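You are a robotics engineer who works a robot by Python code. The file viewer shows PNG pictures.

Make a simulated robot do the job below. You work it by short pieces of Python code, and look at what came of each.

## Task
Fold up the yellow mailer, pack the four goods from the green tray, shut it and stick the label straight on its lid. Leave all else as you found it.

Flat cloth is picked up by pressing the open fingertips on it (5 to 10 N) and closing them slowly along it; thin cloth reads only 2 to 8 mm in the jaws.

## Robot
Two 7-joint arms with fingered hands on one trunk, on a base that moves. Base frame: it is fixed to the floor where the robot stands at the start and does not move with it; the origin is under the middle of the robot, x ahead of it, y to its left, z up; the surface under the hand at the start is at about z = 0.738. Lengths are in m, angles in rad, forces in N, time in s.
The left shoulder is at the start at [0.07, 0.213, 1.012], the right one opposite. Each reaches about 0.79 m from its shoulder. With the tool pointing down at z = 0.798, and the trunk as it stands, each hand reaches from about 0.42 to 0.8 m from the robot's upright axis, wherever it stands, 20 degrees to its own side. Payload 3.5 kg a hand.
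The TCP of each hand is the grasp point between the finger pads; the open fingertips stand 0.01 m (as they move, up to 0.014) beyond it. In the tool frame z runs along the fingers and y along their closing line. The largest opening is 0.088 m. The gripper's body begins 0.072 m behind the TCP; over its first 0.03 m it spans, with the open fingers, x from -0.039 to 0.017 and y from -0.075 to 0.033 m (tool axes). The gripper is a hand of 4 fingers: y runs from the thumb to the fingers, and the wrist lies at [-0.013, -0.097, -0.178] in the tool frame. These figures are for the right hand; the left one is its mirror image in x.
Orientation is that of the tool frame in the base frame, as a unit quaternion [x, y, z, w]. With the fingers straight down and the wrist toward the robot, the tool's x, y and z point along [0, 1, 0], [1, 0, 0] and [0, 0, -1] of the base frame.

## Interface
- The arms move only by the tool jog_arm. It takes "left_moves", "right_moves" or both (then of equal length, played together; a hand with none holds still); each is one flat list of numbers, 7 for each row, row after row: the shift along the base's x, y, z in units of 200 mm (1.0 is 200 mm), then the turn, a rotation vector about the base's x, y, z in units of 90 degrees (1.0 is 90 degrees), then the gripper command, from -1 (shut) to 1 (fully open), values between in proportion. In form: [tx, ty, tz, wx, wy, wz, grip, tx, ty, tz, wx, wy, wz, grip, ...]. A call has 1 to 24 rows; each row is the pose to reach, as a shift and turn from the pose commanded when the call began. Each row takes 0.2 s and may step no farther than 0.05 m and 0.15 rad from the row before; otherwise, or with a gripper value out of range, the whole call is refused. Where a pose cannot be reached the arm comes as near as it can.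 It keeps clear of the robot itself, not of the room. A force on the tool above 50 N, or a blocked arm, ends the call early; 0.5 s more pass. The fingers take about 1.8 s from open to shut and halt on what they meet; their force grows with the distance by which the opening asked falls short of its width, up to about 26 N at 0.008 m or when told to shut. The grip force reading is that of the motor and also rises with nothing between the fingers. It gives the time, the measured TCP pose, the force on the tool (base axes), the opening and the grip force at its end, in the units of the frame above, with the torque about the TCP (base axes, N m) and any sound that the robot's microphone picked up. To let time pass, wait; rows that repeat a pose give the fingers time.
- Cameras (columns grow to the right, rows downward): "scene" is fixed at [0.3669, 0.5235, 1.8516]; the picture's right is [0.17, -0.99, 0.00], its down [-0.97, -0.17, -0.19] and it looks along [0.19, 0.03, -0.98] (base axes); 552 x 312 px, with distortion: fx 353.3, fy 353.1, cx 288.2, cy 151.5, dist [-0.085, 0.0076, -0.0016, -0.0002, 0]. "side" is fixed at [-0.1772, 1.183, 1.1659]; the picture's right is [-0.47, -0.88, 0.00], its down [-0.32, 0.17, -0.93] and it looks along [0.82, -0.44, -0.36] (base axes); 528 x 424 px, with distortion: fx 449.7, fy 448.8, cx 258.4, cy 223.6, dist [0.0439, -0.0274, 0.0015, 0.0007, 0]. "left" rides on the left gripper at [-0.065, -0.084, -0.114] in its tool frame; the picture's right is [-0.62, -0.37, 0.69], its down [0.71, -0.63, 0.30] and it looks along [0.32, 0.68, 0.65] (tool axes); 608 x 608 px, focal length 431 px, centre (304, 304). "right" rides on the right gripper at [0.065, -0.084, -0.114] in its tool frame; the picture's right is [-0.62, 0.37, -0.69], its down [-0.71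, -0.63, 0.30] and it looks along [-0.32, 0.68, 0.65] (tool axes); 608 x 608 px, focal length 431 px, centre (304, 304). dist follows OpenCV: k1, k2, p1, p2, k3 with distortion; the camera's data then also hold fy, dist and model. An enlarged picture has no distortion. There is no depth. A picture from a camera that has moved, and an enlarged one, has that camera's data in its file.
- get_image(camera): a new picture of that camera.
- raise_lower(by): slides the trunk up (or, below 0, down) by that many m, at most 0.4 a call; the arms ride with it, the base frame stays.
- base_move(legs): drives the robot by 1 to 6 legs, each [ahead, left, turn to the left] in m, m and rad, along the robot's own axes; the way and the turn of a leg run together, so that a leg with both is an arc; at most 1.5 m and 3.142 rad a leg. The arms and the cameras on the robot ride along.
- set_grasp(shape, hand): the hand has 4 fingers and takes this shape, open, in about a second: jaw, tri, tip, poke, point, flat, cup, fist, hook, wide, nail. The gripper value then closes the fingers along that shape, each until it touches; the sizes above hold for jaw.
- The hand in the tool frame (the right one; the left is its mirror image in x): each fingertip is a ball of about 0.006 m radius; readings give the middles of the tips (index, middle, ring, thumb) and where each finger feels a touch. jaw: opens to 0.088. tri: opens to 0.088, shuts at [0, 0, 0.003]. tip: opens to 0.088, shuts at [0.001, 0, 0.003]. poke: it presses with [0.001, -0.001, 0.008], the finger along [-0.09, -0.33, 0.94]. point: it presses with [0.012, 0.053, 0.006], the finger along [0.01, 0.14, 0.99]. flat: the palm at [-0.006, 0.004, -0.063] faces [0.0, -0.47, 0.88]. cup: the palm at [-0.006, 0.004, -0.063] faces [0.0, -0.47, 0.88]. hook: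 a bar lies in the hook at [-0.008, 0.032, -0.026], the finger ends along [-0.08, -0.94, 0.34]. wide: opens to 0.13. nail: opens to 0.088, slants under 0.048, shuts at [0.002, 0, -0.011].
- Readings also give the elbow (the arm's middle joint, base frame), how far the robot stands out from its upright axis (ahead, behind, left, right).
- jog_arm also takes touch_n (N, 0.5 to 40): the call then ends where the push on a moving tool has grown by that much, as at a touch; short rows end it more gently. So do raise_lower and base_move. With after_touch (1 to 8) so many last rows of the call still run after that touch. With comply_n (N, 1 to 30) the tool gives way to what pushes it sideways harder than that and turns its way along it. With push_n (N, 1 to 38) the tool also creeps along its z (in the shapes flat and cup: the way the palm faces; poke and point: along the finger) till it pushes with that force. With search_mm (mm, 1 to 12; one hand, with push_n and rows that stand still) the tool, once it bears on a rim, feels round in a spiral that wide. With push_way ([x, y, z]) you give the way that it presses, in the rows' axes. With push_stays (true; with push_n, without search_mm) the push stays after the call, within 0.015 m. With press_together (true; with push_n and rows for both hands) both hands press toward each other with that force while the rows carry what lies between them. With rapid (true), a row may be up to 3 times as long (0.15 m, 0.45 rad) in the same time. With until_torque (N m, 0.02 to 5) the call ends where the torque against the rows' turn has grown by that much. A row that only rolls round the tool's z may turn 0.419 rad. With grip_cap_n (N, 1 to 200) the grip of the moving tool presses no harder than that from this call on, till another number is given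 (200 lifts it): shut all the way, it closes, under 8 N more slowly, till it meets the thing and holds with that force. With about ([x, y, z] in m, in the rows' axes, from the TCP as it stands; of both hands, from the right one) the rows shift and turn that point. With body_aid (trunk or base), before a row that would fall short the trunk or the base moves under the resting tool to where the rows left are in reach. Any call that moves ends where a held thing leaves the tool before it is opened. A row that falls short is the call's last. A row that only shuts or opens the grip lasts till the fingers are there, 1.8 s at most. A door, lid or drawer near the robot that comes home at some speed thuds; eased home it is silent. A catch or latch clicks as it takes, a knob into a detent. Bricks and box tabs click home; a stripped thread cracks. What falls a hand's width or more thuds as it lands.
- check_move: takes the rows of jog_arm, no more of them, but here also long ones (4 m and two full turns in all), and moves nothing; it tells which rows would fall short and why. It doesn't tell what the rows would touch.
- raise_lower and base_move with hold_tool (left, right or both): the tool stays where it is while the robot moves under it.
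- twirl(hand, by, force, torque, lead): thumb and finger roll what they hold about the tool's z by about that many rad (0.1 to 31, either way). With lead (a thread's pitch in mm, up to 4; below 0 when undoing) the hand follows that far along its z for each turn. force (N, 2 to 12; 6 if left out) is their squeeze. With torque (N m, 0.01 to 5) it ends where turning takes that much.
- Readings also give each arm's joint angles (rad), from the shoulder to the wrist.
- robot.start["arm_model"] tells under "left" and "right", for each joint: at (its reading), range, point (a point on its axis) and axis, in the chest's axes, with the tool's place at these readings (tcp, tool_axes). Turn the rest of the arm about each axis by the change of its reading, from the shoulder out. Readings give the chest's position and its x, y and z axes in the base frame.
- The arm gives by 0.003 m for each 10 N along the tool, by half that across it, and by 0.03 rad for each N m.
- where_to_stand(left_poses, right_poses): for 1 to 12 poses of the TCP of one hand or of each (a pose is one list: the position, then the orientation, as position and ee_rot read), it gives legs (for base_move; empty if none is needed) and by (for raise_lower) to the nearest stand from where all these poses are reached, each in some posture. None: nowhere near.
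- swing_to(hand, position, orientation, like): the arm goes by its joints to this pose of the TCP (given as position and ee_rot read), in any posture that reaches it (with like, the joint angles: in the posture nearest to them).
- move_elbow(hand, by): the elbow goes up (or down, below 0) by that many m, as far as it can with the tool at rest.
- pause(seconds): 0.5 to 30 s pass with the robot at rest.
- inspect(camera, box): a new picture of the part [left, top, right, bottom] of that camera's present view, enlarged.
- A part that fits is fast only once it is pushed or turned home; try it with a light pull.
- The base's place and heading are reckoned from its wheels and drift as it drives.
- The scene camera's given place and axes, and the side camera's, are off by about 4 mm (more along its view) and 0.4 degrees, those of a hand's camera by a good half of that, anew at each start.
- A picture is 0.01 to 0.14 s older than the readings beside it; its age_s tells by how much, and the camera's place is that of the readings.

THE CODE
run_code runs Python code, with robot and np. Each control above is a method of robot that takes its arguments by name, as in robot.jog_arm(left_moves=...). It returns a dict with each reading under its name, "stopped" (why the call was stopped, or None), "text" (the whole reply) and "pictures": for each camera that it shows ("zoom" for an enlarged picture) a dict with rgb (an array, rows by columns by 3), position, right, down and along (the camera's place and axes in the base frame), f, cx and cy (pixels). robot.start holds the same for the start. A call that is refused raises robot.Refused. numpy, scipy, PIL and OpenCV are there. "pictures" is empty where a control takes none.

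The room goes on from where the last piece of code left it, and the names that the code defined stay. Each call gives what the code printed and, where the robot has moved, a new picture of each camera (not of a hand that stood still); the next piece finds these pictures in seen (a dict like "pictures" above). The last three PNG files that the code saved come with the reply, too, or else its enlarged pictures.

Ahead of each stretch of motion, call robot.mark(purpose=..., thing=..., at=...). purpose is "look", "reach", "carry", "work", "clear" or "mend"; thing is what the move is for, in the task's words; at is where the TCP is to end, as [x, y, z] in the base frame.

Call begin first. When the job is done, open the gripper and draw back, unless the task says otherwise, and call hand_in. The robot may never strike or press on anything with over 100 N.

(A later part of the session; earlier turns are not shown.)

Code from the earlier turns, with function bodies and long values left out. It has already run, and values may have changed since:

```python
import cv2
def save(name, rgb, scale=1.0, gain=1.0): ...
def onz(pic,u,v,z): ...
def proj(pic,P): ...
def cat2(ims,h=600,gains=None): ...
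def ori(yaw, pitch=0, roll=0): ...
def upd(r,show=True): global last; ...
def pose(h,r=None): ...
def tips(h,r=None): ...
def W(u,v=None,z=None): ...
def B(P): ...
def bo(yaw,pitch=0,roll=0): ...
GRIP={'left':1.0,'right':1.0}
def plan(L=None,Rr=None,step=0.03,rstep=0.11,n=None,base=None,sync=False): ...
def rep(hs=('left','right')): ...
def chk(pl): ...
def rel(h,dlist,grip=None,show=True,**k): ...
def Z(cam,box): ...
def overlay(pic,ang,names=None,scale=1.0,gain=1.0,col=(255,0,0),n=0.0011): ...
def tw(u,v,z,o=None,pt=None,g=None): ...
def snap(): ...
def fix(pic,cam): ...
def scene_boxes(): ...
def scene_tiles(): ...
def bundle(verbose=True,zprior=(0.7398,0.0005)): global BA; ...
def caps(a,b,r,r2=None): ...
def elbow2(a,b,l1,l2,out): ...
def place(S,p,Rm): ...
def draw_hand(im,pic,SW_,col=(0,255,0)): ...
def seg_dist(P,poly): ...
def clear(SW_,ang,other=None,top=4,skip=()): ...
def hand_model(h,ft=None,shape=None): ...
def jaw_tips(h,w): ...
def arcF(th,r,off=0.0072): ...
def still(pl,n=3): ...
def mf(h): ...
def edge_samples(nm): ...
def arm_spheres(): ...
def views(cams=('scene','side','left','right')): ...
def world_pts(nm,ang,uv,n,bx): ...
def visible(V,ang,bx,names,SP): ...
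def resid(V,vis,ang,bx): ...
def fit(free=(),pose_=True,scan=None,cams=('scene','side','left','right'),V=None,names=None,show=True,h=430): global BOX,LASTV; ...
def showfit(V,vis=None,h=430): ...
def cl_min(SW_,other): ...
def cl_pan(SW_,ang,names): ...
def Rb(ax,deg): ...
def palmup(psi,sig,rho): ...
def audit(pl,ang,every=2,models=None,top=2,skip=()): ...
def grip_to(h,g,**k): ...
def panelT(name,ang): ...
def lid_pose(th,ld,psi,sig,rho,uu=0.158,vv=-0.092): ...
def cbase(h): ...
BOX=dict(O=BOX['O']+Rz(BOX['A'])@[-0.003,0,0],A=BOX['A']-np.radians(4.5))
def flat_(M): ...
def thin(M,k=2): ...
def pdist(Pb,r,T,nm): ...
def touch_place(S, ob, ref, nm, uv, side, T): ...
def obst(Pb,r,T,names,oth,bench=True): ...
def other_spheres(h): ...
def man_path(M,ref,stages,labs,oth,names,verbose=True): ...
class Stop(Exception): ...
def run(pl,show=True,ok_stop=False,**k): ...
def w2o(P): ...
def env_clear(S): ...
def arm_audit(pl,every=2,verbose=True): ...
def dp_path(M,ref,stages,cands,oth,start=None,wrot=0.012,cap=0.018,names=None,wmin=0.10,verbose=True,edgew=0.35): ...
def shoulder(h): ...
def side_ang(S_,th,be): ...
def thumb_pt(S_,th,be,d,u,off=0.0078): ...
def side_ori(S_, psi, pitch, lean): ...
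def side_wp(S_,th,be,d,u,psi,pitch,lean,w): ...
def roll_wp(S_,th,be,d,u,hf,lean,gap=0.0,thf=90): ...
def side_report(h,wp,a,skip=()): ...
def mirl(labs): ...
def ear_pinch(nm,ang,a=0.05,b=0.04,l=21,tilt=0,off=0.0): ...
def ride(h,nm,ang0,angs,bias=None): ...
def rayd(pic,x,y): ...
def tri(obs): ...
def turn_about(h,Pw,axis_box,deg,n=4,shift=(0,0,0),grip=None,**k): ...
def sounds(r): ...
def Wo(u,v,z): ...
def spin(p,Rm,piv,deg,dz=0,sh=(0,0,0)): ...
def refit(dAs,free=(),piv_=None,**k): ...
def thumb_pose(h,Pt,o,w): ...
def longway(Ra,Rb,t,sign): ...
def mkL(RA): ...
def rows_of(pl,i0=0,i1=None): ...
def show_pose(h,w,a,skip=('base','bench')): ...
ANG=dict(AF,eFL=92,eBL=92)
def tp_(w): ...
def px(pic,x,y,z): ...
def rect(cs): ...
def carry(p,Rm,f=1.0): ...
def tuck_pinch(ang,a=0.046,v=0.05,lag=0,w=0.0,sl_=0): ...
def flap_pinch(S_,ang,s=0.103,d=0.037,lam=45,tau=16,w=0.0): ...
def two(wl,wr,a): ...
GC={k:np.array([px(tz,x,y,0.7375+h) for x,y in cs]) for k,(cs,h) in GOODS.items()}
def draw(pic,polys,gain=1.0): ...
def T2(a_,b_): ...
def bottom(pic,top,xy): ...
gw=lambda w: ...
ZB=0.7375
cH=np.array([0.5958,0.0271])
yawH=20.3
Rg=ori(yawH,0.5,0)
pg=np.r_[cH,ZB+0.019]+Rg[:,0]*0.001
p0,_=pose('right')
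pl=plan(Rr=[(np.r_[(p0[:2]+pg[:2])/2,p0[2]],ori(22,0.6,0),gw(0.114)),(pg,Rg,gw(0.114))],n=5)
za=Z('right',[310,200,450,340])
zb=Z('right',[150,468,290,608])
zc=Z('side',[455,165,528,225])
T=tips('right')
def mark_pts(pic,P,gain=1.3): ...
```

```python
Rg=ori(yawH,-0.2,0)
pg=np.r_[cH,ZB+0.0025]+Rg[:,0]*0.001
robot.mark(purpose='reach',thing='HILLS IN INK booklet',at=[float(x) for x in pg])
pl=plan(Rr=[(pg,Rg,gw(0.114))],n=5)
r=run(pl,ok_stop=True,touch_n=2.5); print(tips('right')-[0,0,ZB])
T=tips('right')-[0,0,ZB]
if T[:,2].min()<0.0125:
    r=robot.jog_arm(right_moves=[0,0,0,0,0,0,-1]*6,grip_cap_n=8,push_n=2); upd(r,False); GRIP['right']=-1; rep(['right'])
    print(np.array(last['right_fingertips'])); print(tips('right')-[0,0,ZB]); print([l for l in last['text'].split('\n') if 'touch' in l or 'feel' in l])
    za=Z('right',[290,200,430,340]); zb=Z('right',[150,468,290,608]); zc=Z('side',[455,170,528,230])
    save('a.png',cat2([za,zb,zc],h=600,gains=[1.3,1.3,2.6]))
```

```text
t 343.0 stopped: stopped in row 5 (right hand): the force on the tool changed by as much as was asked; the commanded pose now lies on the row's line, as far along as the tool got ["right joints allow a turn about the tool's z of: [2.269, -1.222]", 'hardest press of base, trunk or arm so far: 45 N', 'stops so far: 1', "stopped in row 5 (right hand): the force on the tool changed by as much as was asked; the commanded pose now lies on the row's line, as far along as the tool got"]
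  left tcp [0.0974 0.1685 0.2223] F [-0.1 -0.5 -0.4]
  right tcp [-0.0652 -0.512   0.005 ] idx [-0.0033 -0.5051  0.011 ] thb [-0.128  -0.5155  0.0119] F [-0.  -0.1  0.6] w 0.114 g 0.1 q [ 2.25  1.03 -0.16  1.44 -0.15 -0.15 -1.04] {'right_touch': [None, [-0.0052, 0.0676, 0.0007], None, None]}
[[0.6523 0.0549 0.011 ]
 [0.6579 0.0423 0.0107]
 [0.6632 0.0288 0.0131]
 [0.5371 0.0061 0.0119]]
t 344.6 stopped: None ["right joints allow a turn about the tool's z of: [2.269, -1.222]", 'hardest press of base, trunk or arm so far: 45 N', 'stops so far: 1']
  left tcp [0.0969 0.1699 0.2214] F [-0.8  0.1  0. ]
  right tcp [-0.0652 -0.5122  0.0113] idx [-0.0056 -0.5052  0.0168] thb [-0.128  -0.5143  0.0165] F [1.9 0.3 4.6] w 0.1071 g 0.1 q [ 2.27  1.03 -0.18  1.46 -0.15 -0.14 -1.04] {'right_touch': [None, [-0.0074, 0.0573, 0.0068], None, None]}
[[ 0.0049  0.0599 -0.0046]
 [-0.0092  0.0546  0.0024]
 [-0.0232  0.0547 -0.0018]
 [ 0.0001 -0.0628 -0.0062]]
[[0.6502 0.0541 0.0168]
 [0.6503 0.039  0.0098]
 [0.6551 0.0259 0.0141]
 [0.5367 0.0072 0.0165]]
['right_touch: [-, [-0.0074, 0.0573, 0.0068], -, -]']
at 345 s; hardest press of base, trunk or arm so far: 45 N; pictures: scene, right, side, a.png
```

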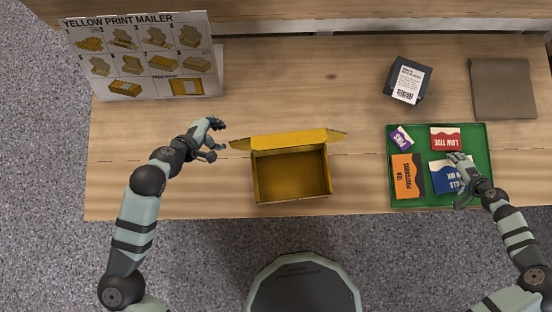

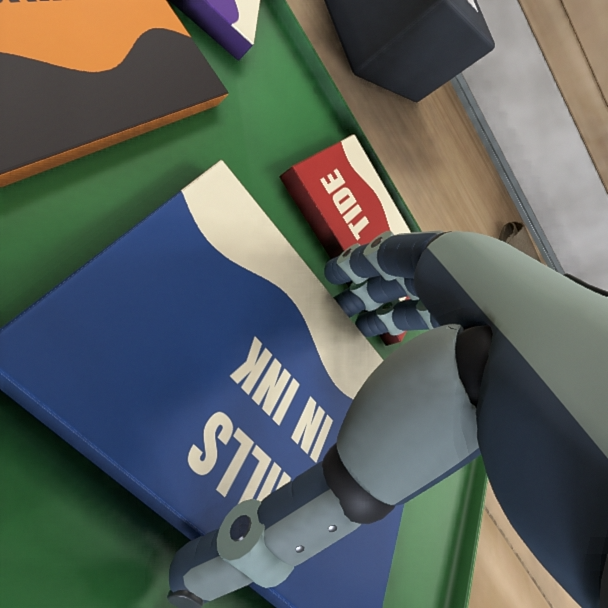

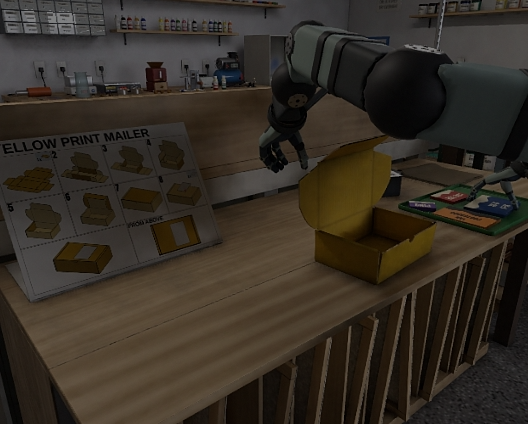

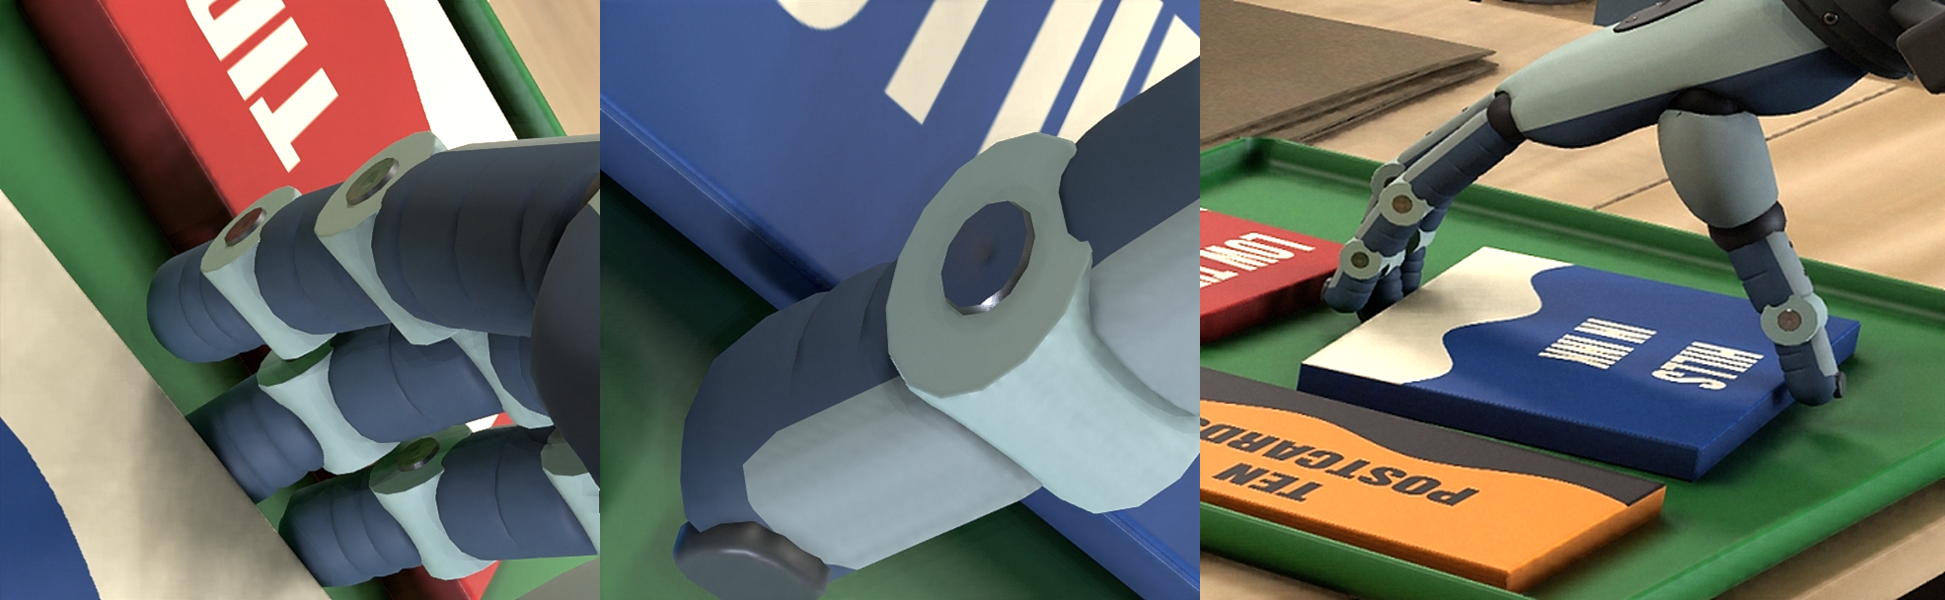

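```python
pR=robot.get_image(camera='right')['pictures']['right']
def tool(h,P):
    p,Rm=pose(h); return (np.array(P)-p)@Rm
z2=Z('right',[180,120,260,200]); z1=Z('right',[0,340,120,460])
save('a.png',cat2([z2,z1],h=608,gains=[1.1,1.8]))
print(tool('right',onz(pR,220.5,160.5,0.751)))
r=robot.pause(seconds=0.5); upd(r,False); rep(['right']); print(np.array(last['right_fingertips']))
```

```text
[ 0.071   0.0527 -0.0018]
t 345.7 stopped: None ['hardest press of base, trunk or arm so far: 45 N', 'stops so far: 1']
  left tcp [0.0968 0.1699 0.2217] F [ 0.  -0.2  0.6]
  right tcp [-0.066  -0.511   0.0111] idx [-0.0114 -0.504   0.0128] thb [-0.1244 -0.5134  0.0125] F [0.2 0.9 6.5] w 0.1009 g 7.5 q [ 2.27  1.03 -0.18  1.46 -0.15 -0.15 -1.04] {'right_touch': [[0.0049, 0.0507, -0.0028], [-0.0076, 0.0554, 0.0043], [-0.023, 0.0506, -0.0031], [-0.0007, -0.0541, -0.0045]]}
[[ 0.0049  0.0549 -0.0012]
 [-0.0089  0.055   0.0006]
 [-0.0228  0.0556 -0.0035]
 [-0.0002 -0.0584 -0.0019]]
at 346 s; hardest press of base, trunk or arm so far: 45 N; pictures: scene, right, side, a.png
```

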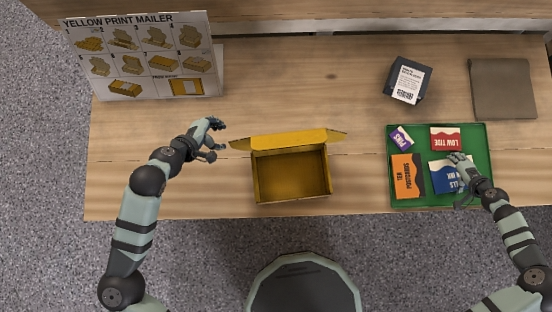

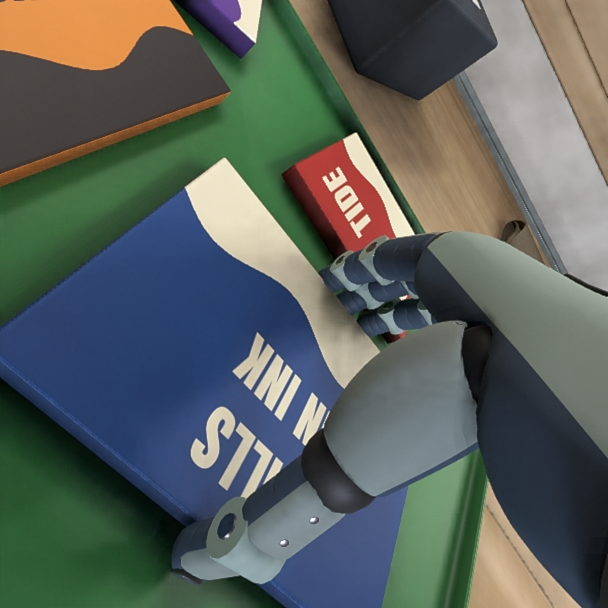

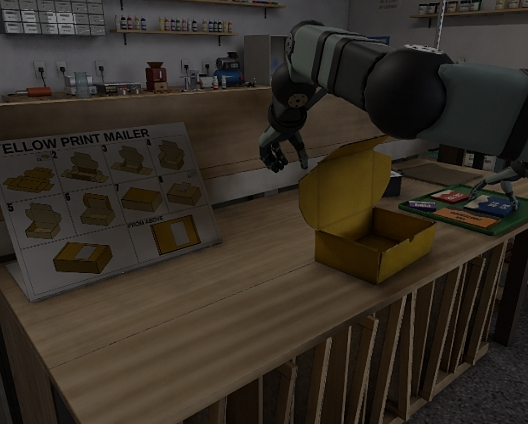

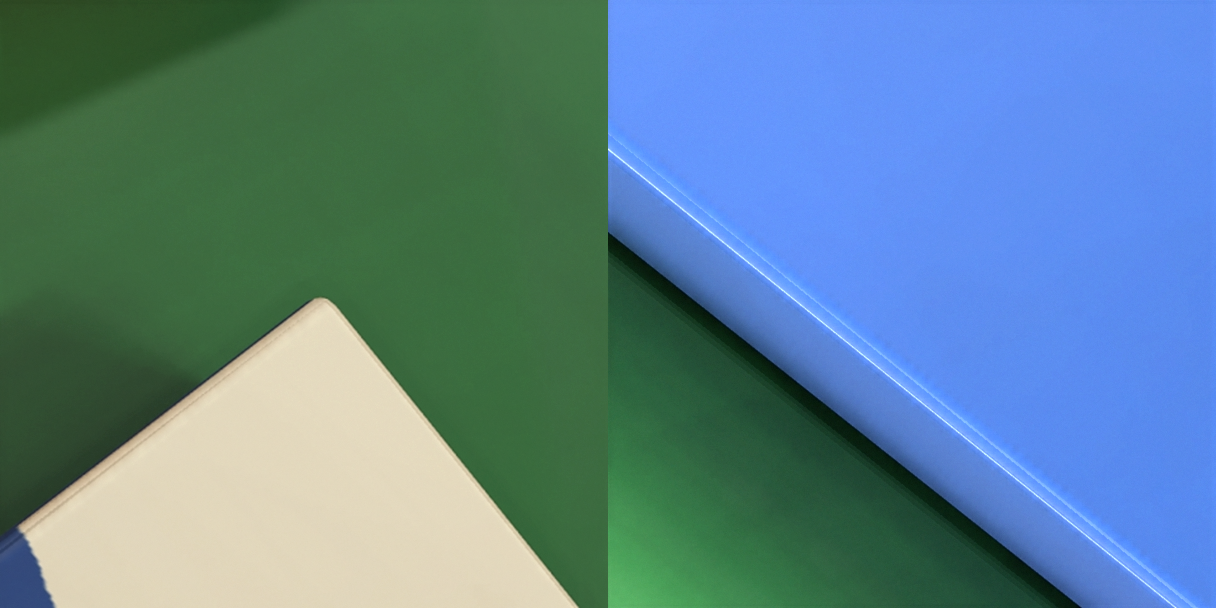

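```python
robot.mark(purpose='carry',thing='HILLS IN INK booklet',at=[float(x) for x in W(0.0,0.0,0.012)])
def touch(h='right'):
    print('  tips',np.array(last[h+'_fingertips']).tolist(),'\n  touch',last.get(h+'_touch'))
r=rel('right',[(0,0,0.003),(0,0,0.006),(0,0,0.009),(0,0,0.012),(0,0,0.015)]); touch()
zc=Z('side',[455,170,528,230]); 
r=robot.pause(seconds=0.5); upd(r,False); rep(['right']); touch()
zd=Z('side',[455,170,528,230])
save('a.png',cat2([zc,zd],h=500,gains=[2.6,2.6]))
```

```text
t 347.1 stopped: None ["right joints allow a turn about the tool's z of: [2.269, -1.222]", 'hardest press of base, trunk or arm so far: 45 N', 'stops so far: 1']
  left tcp [0.0972 0.1693 0.2217] F [-0.4  0.3  0.4]
  right tcp [-0.0665 -0.5131  0.0228] idx [-0.0118 -0.5062  0.0239] thb [-0.125  -0.5151  0.0254] F [ 0.2  0.3 -0.7] w 0.0988 g 7.8 q [ 2.34  1.02 -0.22  1.48 -0.13 -0.17 -1.03] {'right_touch': [[0.0049, 0.0502, -0.0025], [-0.0086, 0.0503, 0.0023], [-0.0238, 0.0501, -0.0012], [-0.001, -0.0544, -0.0012]]}
  tips [[0.0049, 0.0549, -0.0012], [-0.0098, 0.0544, 0.0018], [-0.0232, 0.0536, -0.0014], [0.0, -0.0585, -0.0025]] 
  touch [[0.0049, 0.0502, -0.0025], [-0.0086, 0.0503, 0.0023], [-0.0238, 0.0501, -0.0012], [-0.001, -0.0544, -0.0012]]
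t 347.6 stopped: None ['hardest press of base, trunk or arm so far: 45 N', 'stops so far: 1']
  left tcp [0.0973 0.1693 0.2215] F [ 0.5  0.  -0.3]
  right tcp [-0.0663 -0.5132  0.0228] idx [-0.0131 -0.506   0.0238] thb [-0.1248 -0.5153  0.0254] F [-0.8 -1.3 -1. ] w 0.0987 g 8.4 q [ 2.34  1.02 -0.22  1.48 -0.13 -0.17 -1.03] {'right_touch': [[0.0053, 0.0505, -0.0018], [-0.0088, 0.0491, 0.0018], [-0.0225, 0.0502, -0.0015], [0.0004, -0.0554, -0.0016]]}
  tips [[0.0053, 0.0535, -0.0011], [-0.0097, 0.0534, 0.0018], [-0.0232, 0.0536, -0.0014], [0.0, -0.0585, -0.0025]] 
  touch [[0.0053, 0.0505, -0.0018], [-0.0088, 0.0491, 0.0018], [-0.0225, 0.0502, -0.0015], [0.0004, -0.0554, -0.0016]]
at 348 s; hardest press of base, trunk or arm so far: 45 N; pictures: scene, right, side, a.png
```

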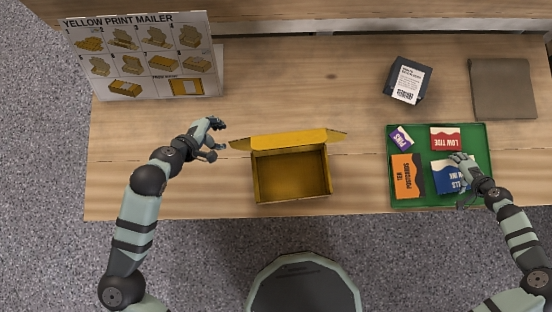

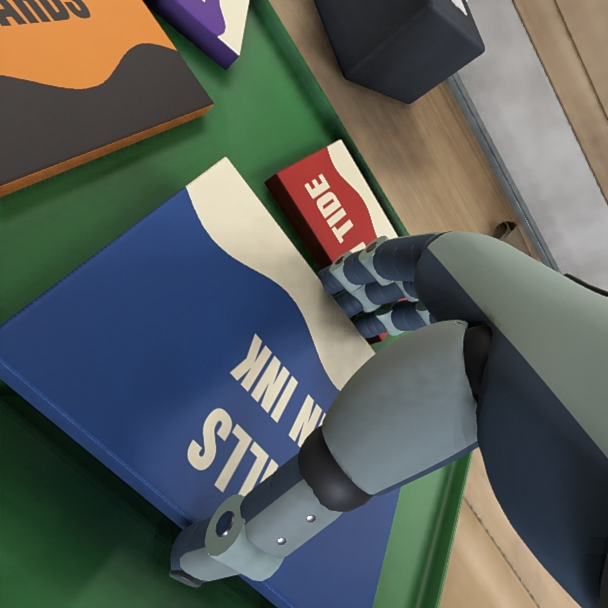

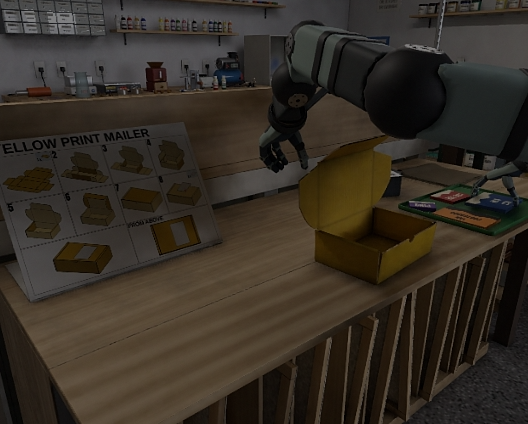

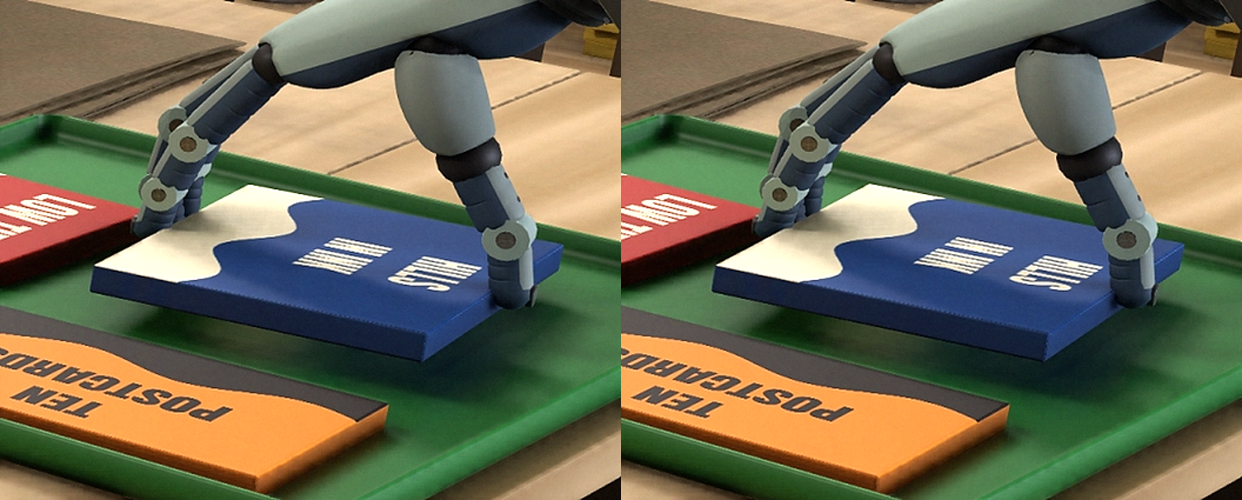

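```python
Rb=bo(0,-0.2,0)
p0,R0c=pose('right'); b0=B(p0)
wp=[(W(-0.064,-0.500,0.055),R0c),(W(-0.055,-0.44,0.085),R0c),(W(-0.04,-0.32,0.10),Rb),(W(-0.025,-0.12,0.10),Rb),(W(-0.012,-0.04,0.10),Rb),(W(0.0,0.0,0.092),Rb)]
pl=plan(Rr=wp,step=0.027); print(chk(pl))
```

```text
N=21 every row is in reach
at 348 s; hardest press of base, trunk or arm so far: 45 N; pictures: scene, side
```

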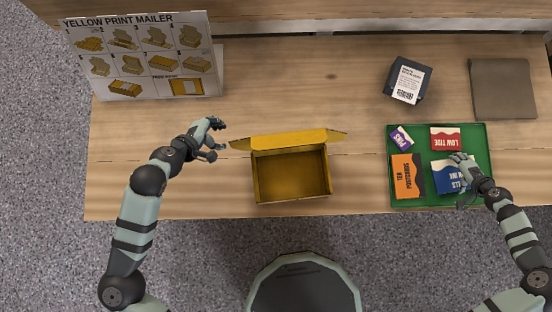

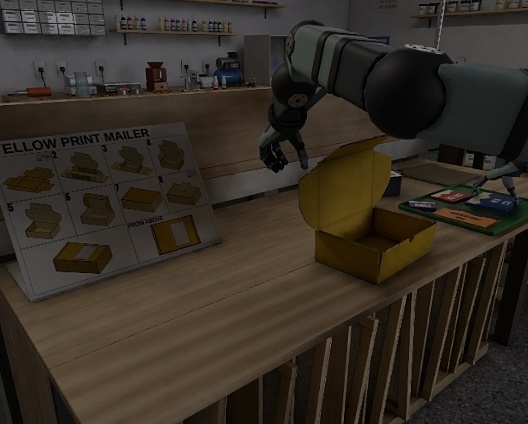

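```python
r=run(pl); touch()
pR=robot.get_image(camera='right')['pictures']['right']
zs=Z('scene',[215,115,355,215]); zd=Z('side',[290,120,470,290])
save('a.png',cat2([zs,zd],h=560,gains=[1.2,2.2]))
```

```text
t 353.0 stopped: None ["right joints allow a turn about the tool's z of: [0.524, -2.443]", 'hardest press of base, trunk or arm so far: 45 N', 'stops so far: 1']
  left tcp [0.0978 0.1707 0.2207] F [0.1 0.8 0.2]
  right tcp [-0.0008  0.0006  0.0909] idx [0.0527 0.0059 0.0918] thb [-0.0599  0.0007  0.0938] F [-0.2 -0.6 -1.7] w 0.0989 g 8.3 q [ 2.22 -0.15  0.6   1.68  0.61  0.1   0.22] {'right_touch': [[0.0058, 0.05, -0.0019], [-0.0089, 0.0501, 0.002], [-0.0234, 0.0499, -0.0013], [0.0005, -0.0546, -0.0021]]}
  tips [[0.0053, 0.0535, -0.0011], [-0.0097, 0.0534, 0.0018], [-0.0232, 0.0536, -0.0014], [0.0001, -0.0591, -0.0027]] 
  touch [[0.0058, 0.05, -0.0019], [-0.0089, 0.0501, 0.002], [-0.0234, 0.0499, -0.0013], [0.0005, -0.0546, -0.0021]]
at 353 s; hardest press of base, trunk or arm so far: 45 N; pictures: scene, right, side, a.png
```

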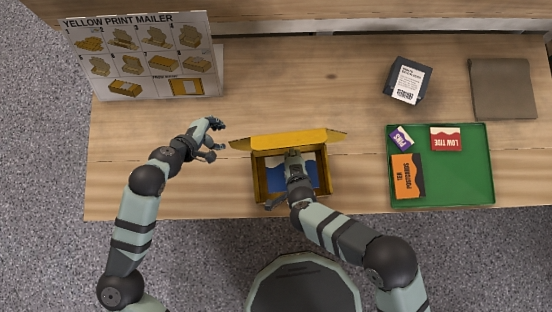

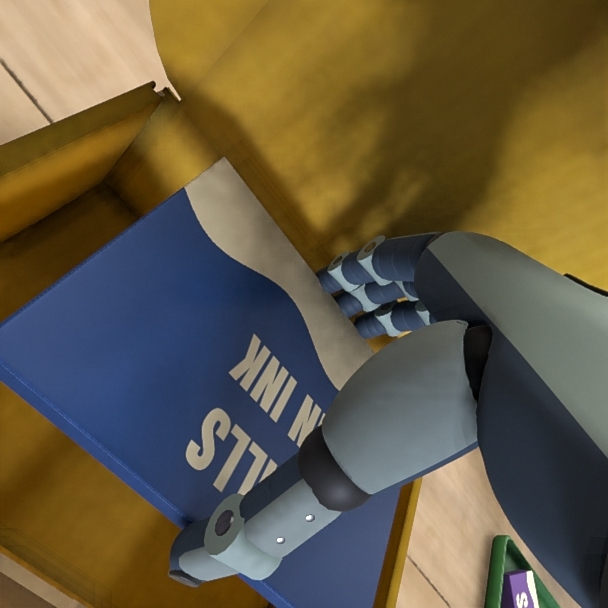

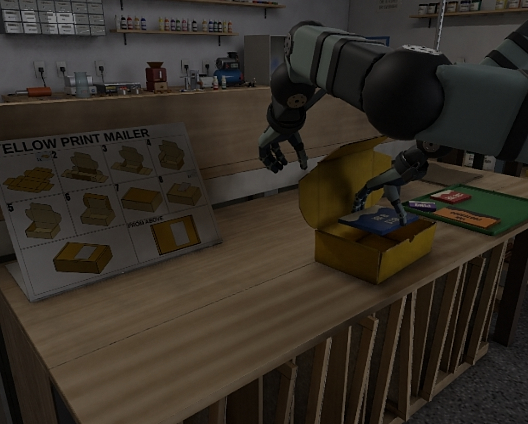

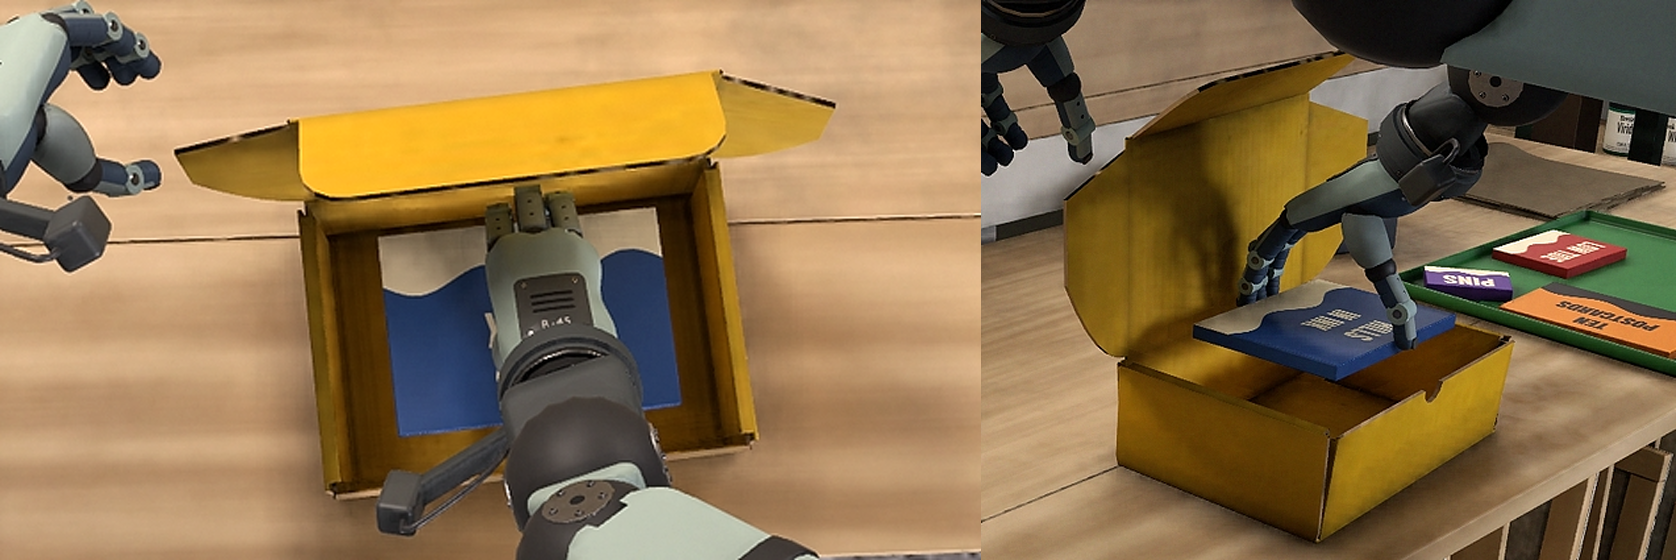

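```python
save('a.png',overlay(pR,ANG,scale=1.6,gain=1.3))
print(BOX,ANG)
```

```text
{'O': array([0.4981, 0.5358, 0.7375]), 'A': np.float64(0.3168524049012005)} {'front': np.float64(86.96024932872086), 'eFL': 90, 'eFR': 90.5, 'back': np.float64(85.5916838728402), 'lid': np.float64(1.1452881769561225), 'dR': np.float64(16.31168552194604), 'eBR': 90.5, 'eBL': 90, 'tuck': np.float64(54.41591883219114), 'oR': 90, 'rR': 90, 'iR': 89.5, 'oL': 90, 'rL': 90, 'iL': 90, 'dL': np.float64(-2.2187465148463255)}
at 353 s; hardest press of base, trunk or arm so far: 45 N; pictures: a.png
```

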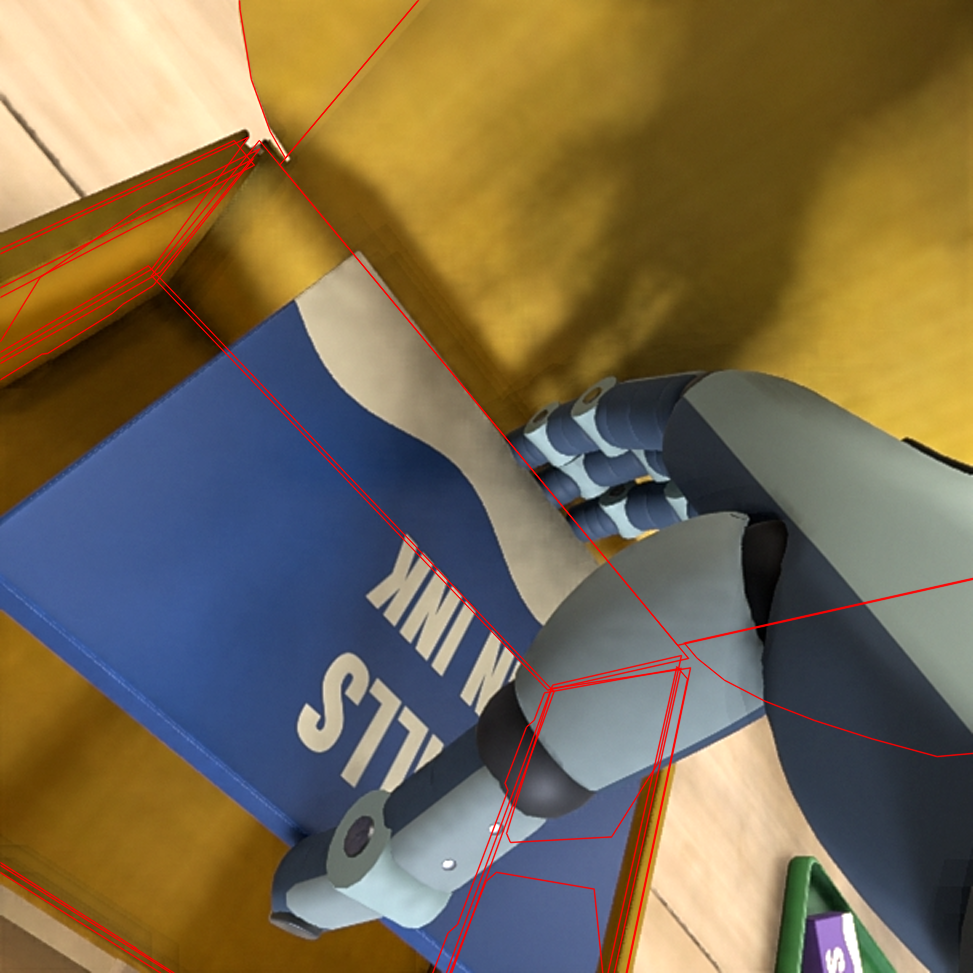

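```python
robot.mark(purpose='carry',thing='HILLS IN INK booklet',at=[float(x) for x in W(0.003,0.0,0.010)])
Rb=bo(0,-0.6,0)
pl=plan(Rr=[(W(0.003,0.0,0.075),Rb),(W(0.003,0.0,0.020),Rb)],step=0.018)
r=run(pl,show=False)
pl=plan(Rr=[(W(0.003,0.0,0.006),Rb)],n=4)
r=run(pl,ok_stop=True,touch_n=2.5); touch()
if B(pose('right')[0])[2]<0.0135:
    robot.mark(purpose='clear',thing='HILLS IN INK booklet',at=[float(x) for x in W(0.0,0.0,0.10)])
    r=grip_to('right',gw(0.109)); touch()
```

```text
t 355.6 stopped: stopped in row 4 (right hand): the force on the tool changed by as much as was asked; the commanded pose now lies on the row's line, as far along as the tool got ["right joints allow a turn about the tool's z of: [0.873, -2.094]", 'hardest press of base, trunk or arm so far: 45 N', 'stops so far: 1', "stopped in row 4 (right hand): the force on the tool changed by as much as was asked; the commanded pose now lies on the row's line, as far along as the tool got"]
  left tcp [0.0977 0.1707 0.2205] F [ 0.2  0.3 -0.3]
  right tcp [0.0034 0.0003 0.0122] idx [0.0569 0.0057 0.0127] thb [-0.0551  0.0008  0.0165] F [ 0.2 -0.2 -0.4] w 0.097 g 8.2 q [ 2.   -0.21  0.52  1.57  0.56  0.2   0.22] {'right_touch': [[0.0048, 0.0498, -0.0009], [-0.0086, 0.05, 0.0022], [-0.0236, 0.0499, -0.001], [-0.0004, -0.0551, -0.0021]]}
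  tips [[0.0053, 0.0535, -0.0011], [-0.0097, 0.0534, 0.0018], [-0.0232, 0.0536, -0.0014], [0.0006, -0.0586, -0.0037]] 
  touch [[0.0048, 0.0498, -0.0009], [-0.0086, 0.05, 0.0022], [-0.0236, 0.0499, -0.001], [-0.0004, -0.0551, -0.0021]]
t 357.1 stopped: None ["right joints allow a turn about the tool's z of: [0.873, -2.094]", 'hardest press of base, trunk or arm so far: 45 N', 'stops so far: 1']
  left tcp [0.0977 0.1709 0.2207] F [ 0.1 -0.3  0.2]
  right tcp [0.0031 0.0003 0.0123] idx [0.0637 0.0061 0.0158] thb [-0.0577  0.0008  0.0184] F [-0.6 -1.  -0.1] w 0.1081 g 0.1 q [ 2.   -0.21  0.52  1.56  0.56  0.2   0.21] {'right_touch': [None, [-0.0092, 0.0707, -0.0153], None, None]}
  tips [[0.0057, 0.0605, -0.0043], [-0.0087, 0.0606, -0.0033], [-0.0234, 0.0601, -0.0057], [0.0006, -0.0609, -0.0053]] 
  touch [None, [-0.0092, 0.0707, -0.0153], None, None]
at 357 s; hardest press of base, trunk or arm so far: 45 N; pictures: scene, right, side
```

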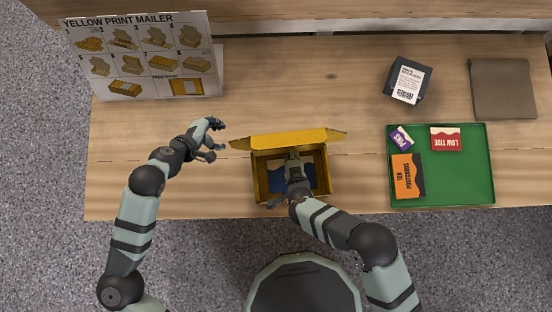

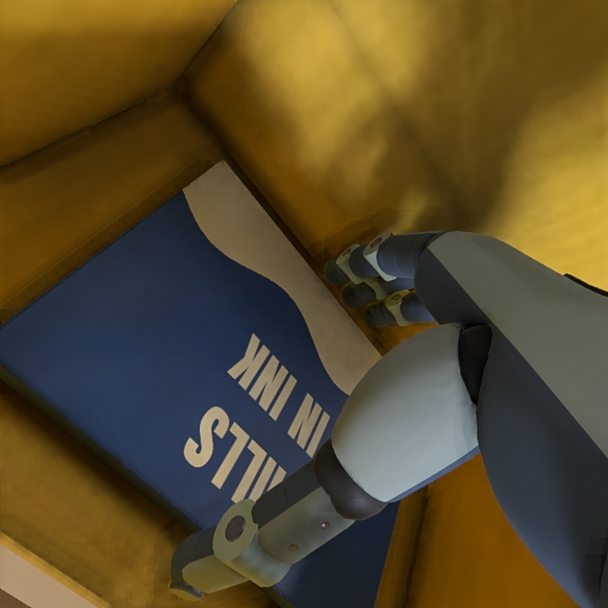

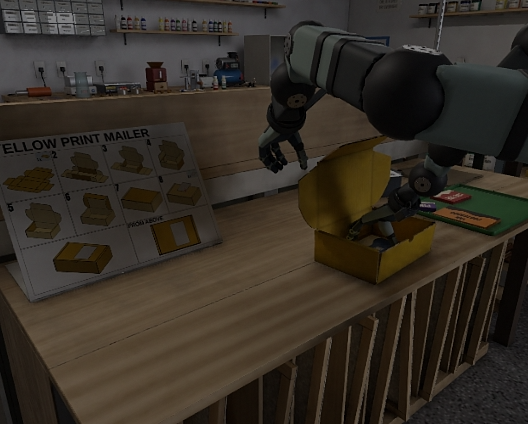

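```python
zp=Z('scene',[378,118,448,215]); print(zp['rgb'].shape)
zq=Z('side',[400,185,505,240])
def polyz(c,z): return [np.r_[p[:2],ZB+z] for p in c]
im=draw(zp,[GC['post'],GC['pins']],1.2)
zp2=Z('scene',[380,150,440,212])
save('a.png',cv2.resize(np.clip(zp2['rgb']*1.3,0,255).astype(np.uint8),None,fx=3,fy=3,interpolation=cv2.INTER_CUBIC))
save('b.png',cat2([im,draw(zq,[GC['post'],GC['pins']],2.6)],h=620))
print(zp2['rgb'].shape)
```

```text
(315, 552, 3)
(315, 552, 3)
at 357 s; hardest press of base, trunk or arm so far: 45 N; pictures: a.png, b.png
```

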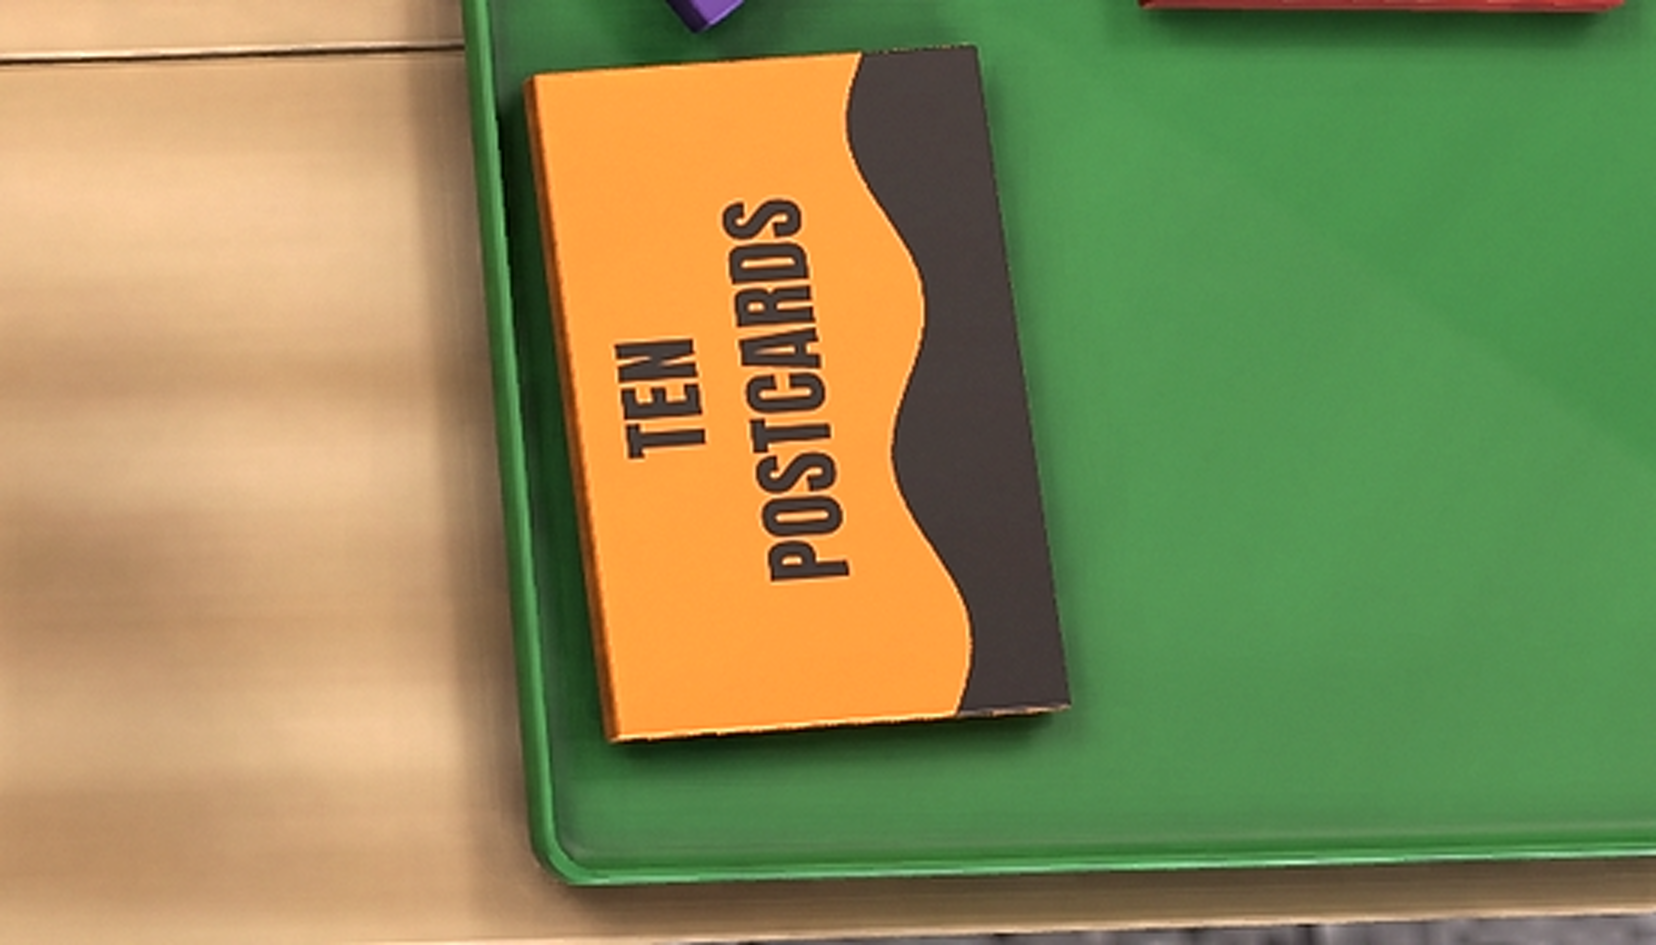

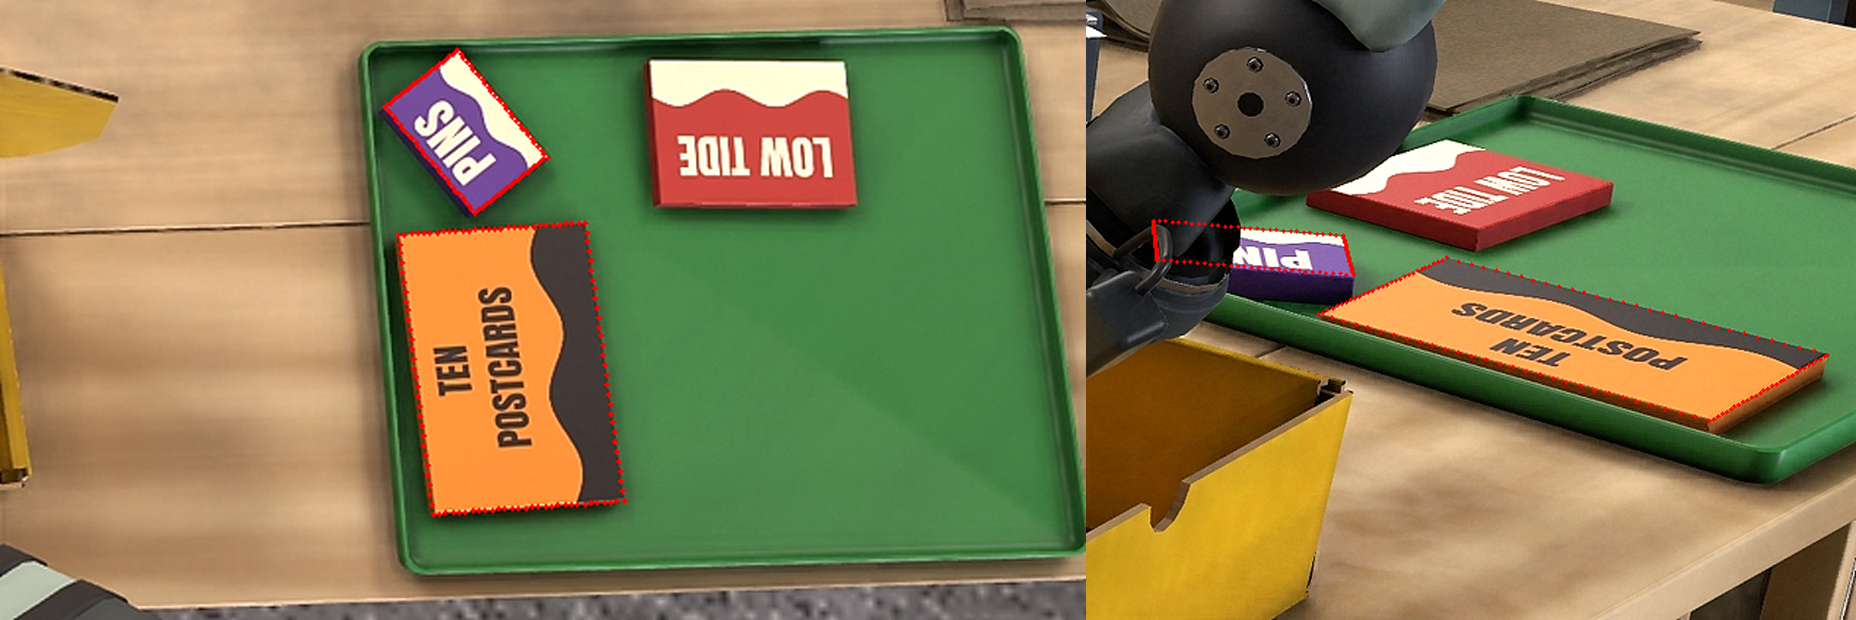

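```python
cP=GC['post'].mean(0); eP=np.array([np.cos(np.radians(104.5)),np.sin(np.radians(104.5)),0]); lP=np.array([eP[1],-eP[0],0])
for nm,(x,y,z) in dict(rim_in=(517,410,0.016),rim_out=(503,410,0.016),top=(578,410,0.012),rim_in_b=(489,80,0.016),top_b=(536,77,0.012),rim_in_f=(546,738,0.016),top_f=(619,738,0.012)).items():
    P=onz(zp2,x/3,y/3,ZB+z); print(nm,((P-cP)@eP).round(4),((P-cP)@lP).round(4))
base={'right':pose('right')}
for yaw in (104.5,-75.5):
    Rg=ori(yaw,0,0); Rb=bo(0,-0.6,0)
    wp=[(W(0.0,0,0.10),Rb),(W(-0.02,-0.14,0.11),ori(18+(yaw-18)*0.4,0,0)),(np.r_[cP[:2],ZB+0.06],Rg),(np.r_[cP[:2],ZB+0.008],Rg)]
    pl=plan(Rr=wp,step=0.035); print(yaw,chk(pl))
```

```text
rim_in 0.0601 -0.0013
rim_out 0.063 -0.0011
top 0.0461 -0.0018
rim_in_b 0.0574 0.0687
top_b 0.0462 0.0694
rim_in_f 0.0624 -0.0693
top_f 0.0461 -0.0701
104.5 N=18 every row is in reach
-75.5 N=19 every row is in reach
at 357 s; hardest press of base, trunk or arm so far: 45 N; pictures: scene, side
```

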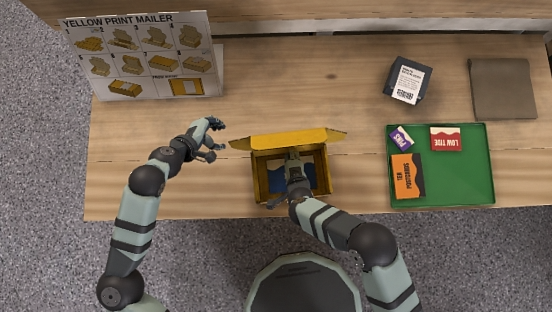

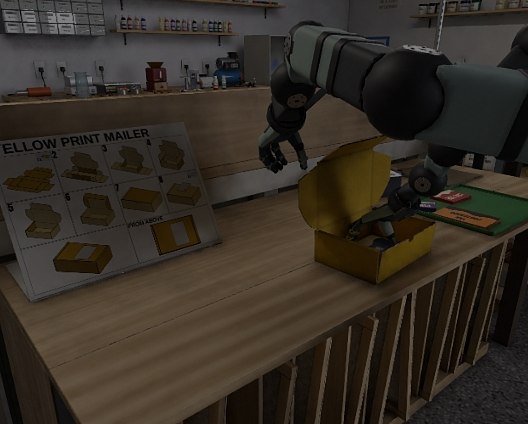

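```python
yawP=104.5; Rg=ori(yawP,0,0); Rb=pose('right')[1]
gP=gw(0.102)
pre=np.r_[cP[:2],ZB+0.034]-eP*0.0035
wp=[(W(0.0,0,0.030),Rb,GRIP['right']),(W(-0.002,0,0.088),Rb,gP),(W(-0.015,-0.05,0.108),ori(28,0,0)),(W(-0.03,-0.16,0.108),ori(56,0,0)),(pre+[-0.008,0.04,0.05],ori(94,0,0)),(pre+[0,0,0.015],Rg),(pre,Rg)]
pl=plan(Rr=wp,step=0.035,rstep=0.13); print(chk(pl)); audit(pl,ANG,every=2); arm_audit(pl)
```

```text
N=15 every row is in reach
0 r: middle/back 6 middle/lid 7
2 r: ring/lid 17 middle/lid 17
4 r: ring/lid 26 middle/lid 30
6 r: ring/dR 27 middle/rR 34
8 r: ring/dR 33 middle/dR 42
10 r: ring/dR 76 middle/dR 81
12 r: middle/bench 81 index/bench 82
14 r: middle/bench 31 index/bench 32
right arm clearance 148 mm ('tray', 14) lowest wrist 0.212
at 357 s; hardest press of base, trunk or arm so far: 45 N; pictures: scene, side
```

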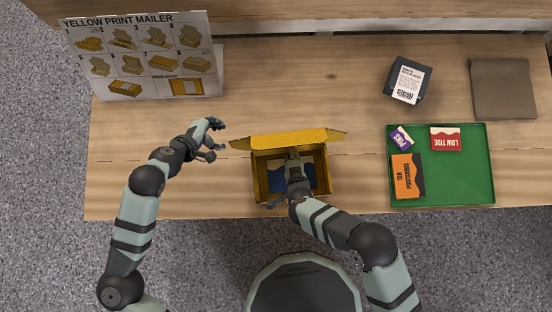

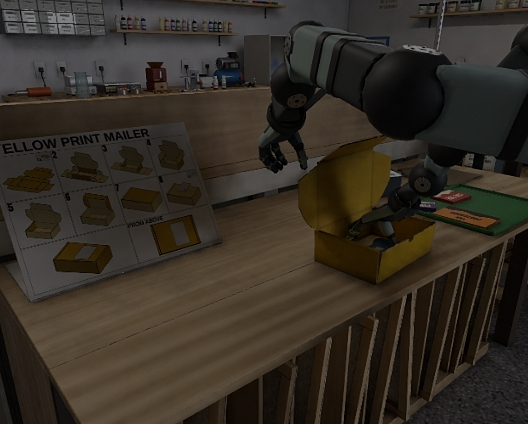

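```python
robot.mark(purpose='reach',thing='TEN POSTCARDS pack',at=[float(x) for x in np.r_[pre[:2],ZB+0.012]])
pl=plan(Rr=wp,step=0.03,rstep=0.12)
r=run(pl); touch()
pR=robot.get_image(camera='right')['pictures']['right']
T=tips('right'); print('e',((T-cP)@eP).round(4),'l',((T-cP)@lP).round(4),'z',(T[:,2]-ZB).round(4))
rim=[cP+eP*0.0574+lP*0.0687,cP+eP*0.0624-lP*0.0693]; rim=[np.r_[p[:2],ZB+0.016] for p in rim]
save('a.png',draw(pR,[GC['post'],rim],1.2),scale=1.6)
```

```text
t 361.0 stopped: None ["right joints allow a turn about the tool's z of: [3.84, -2.094]", 'hardest press of base, trunk or arm so far: 45 N', 'stops so far: 1']
  left tcp [0.0975 0.1687 0.221 ] F [-0.7  0.4 -0.1]
  right tcp [-0.0516 -0.3723  0.0366] idx [-0.0524 -0.3158  0.0395] thb [-0.0552 -0.429   0.0393] F [0.9 0.7 0.1] w 0.1038 g 0.2 q [ 1.94  0.76  0.04  1.11 -0.53 -1.07 -1.73] {}
  tips [[0.0044, 0.0564, -0.0023], [-0.0085, 0.0567, -0.0011], [-0.0229, 0.0583, -0.0041], [0.0, -0.0568, -0.0033]] 
  touch None
e [ 0.0513  0.0516  0.0531 -0.0619] l [-0.0054  0.0075  0.0219 -0.0011] z [0.0395 0.0383 0.0413 0.0393]
at 361 s; hardest press of base, trunk or arm so far: 45 N; pictures: scene, right, side, a.png
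```

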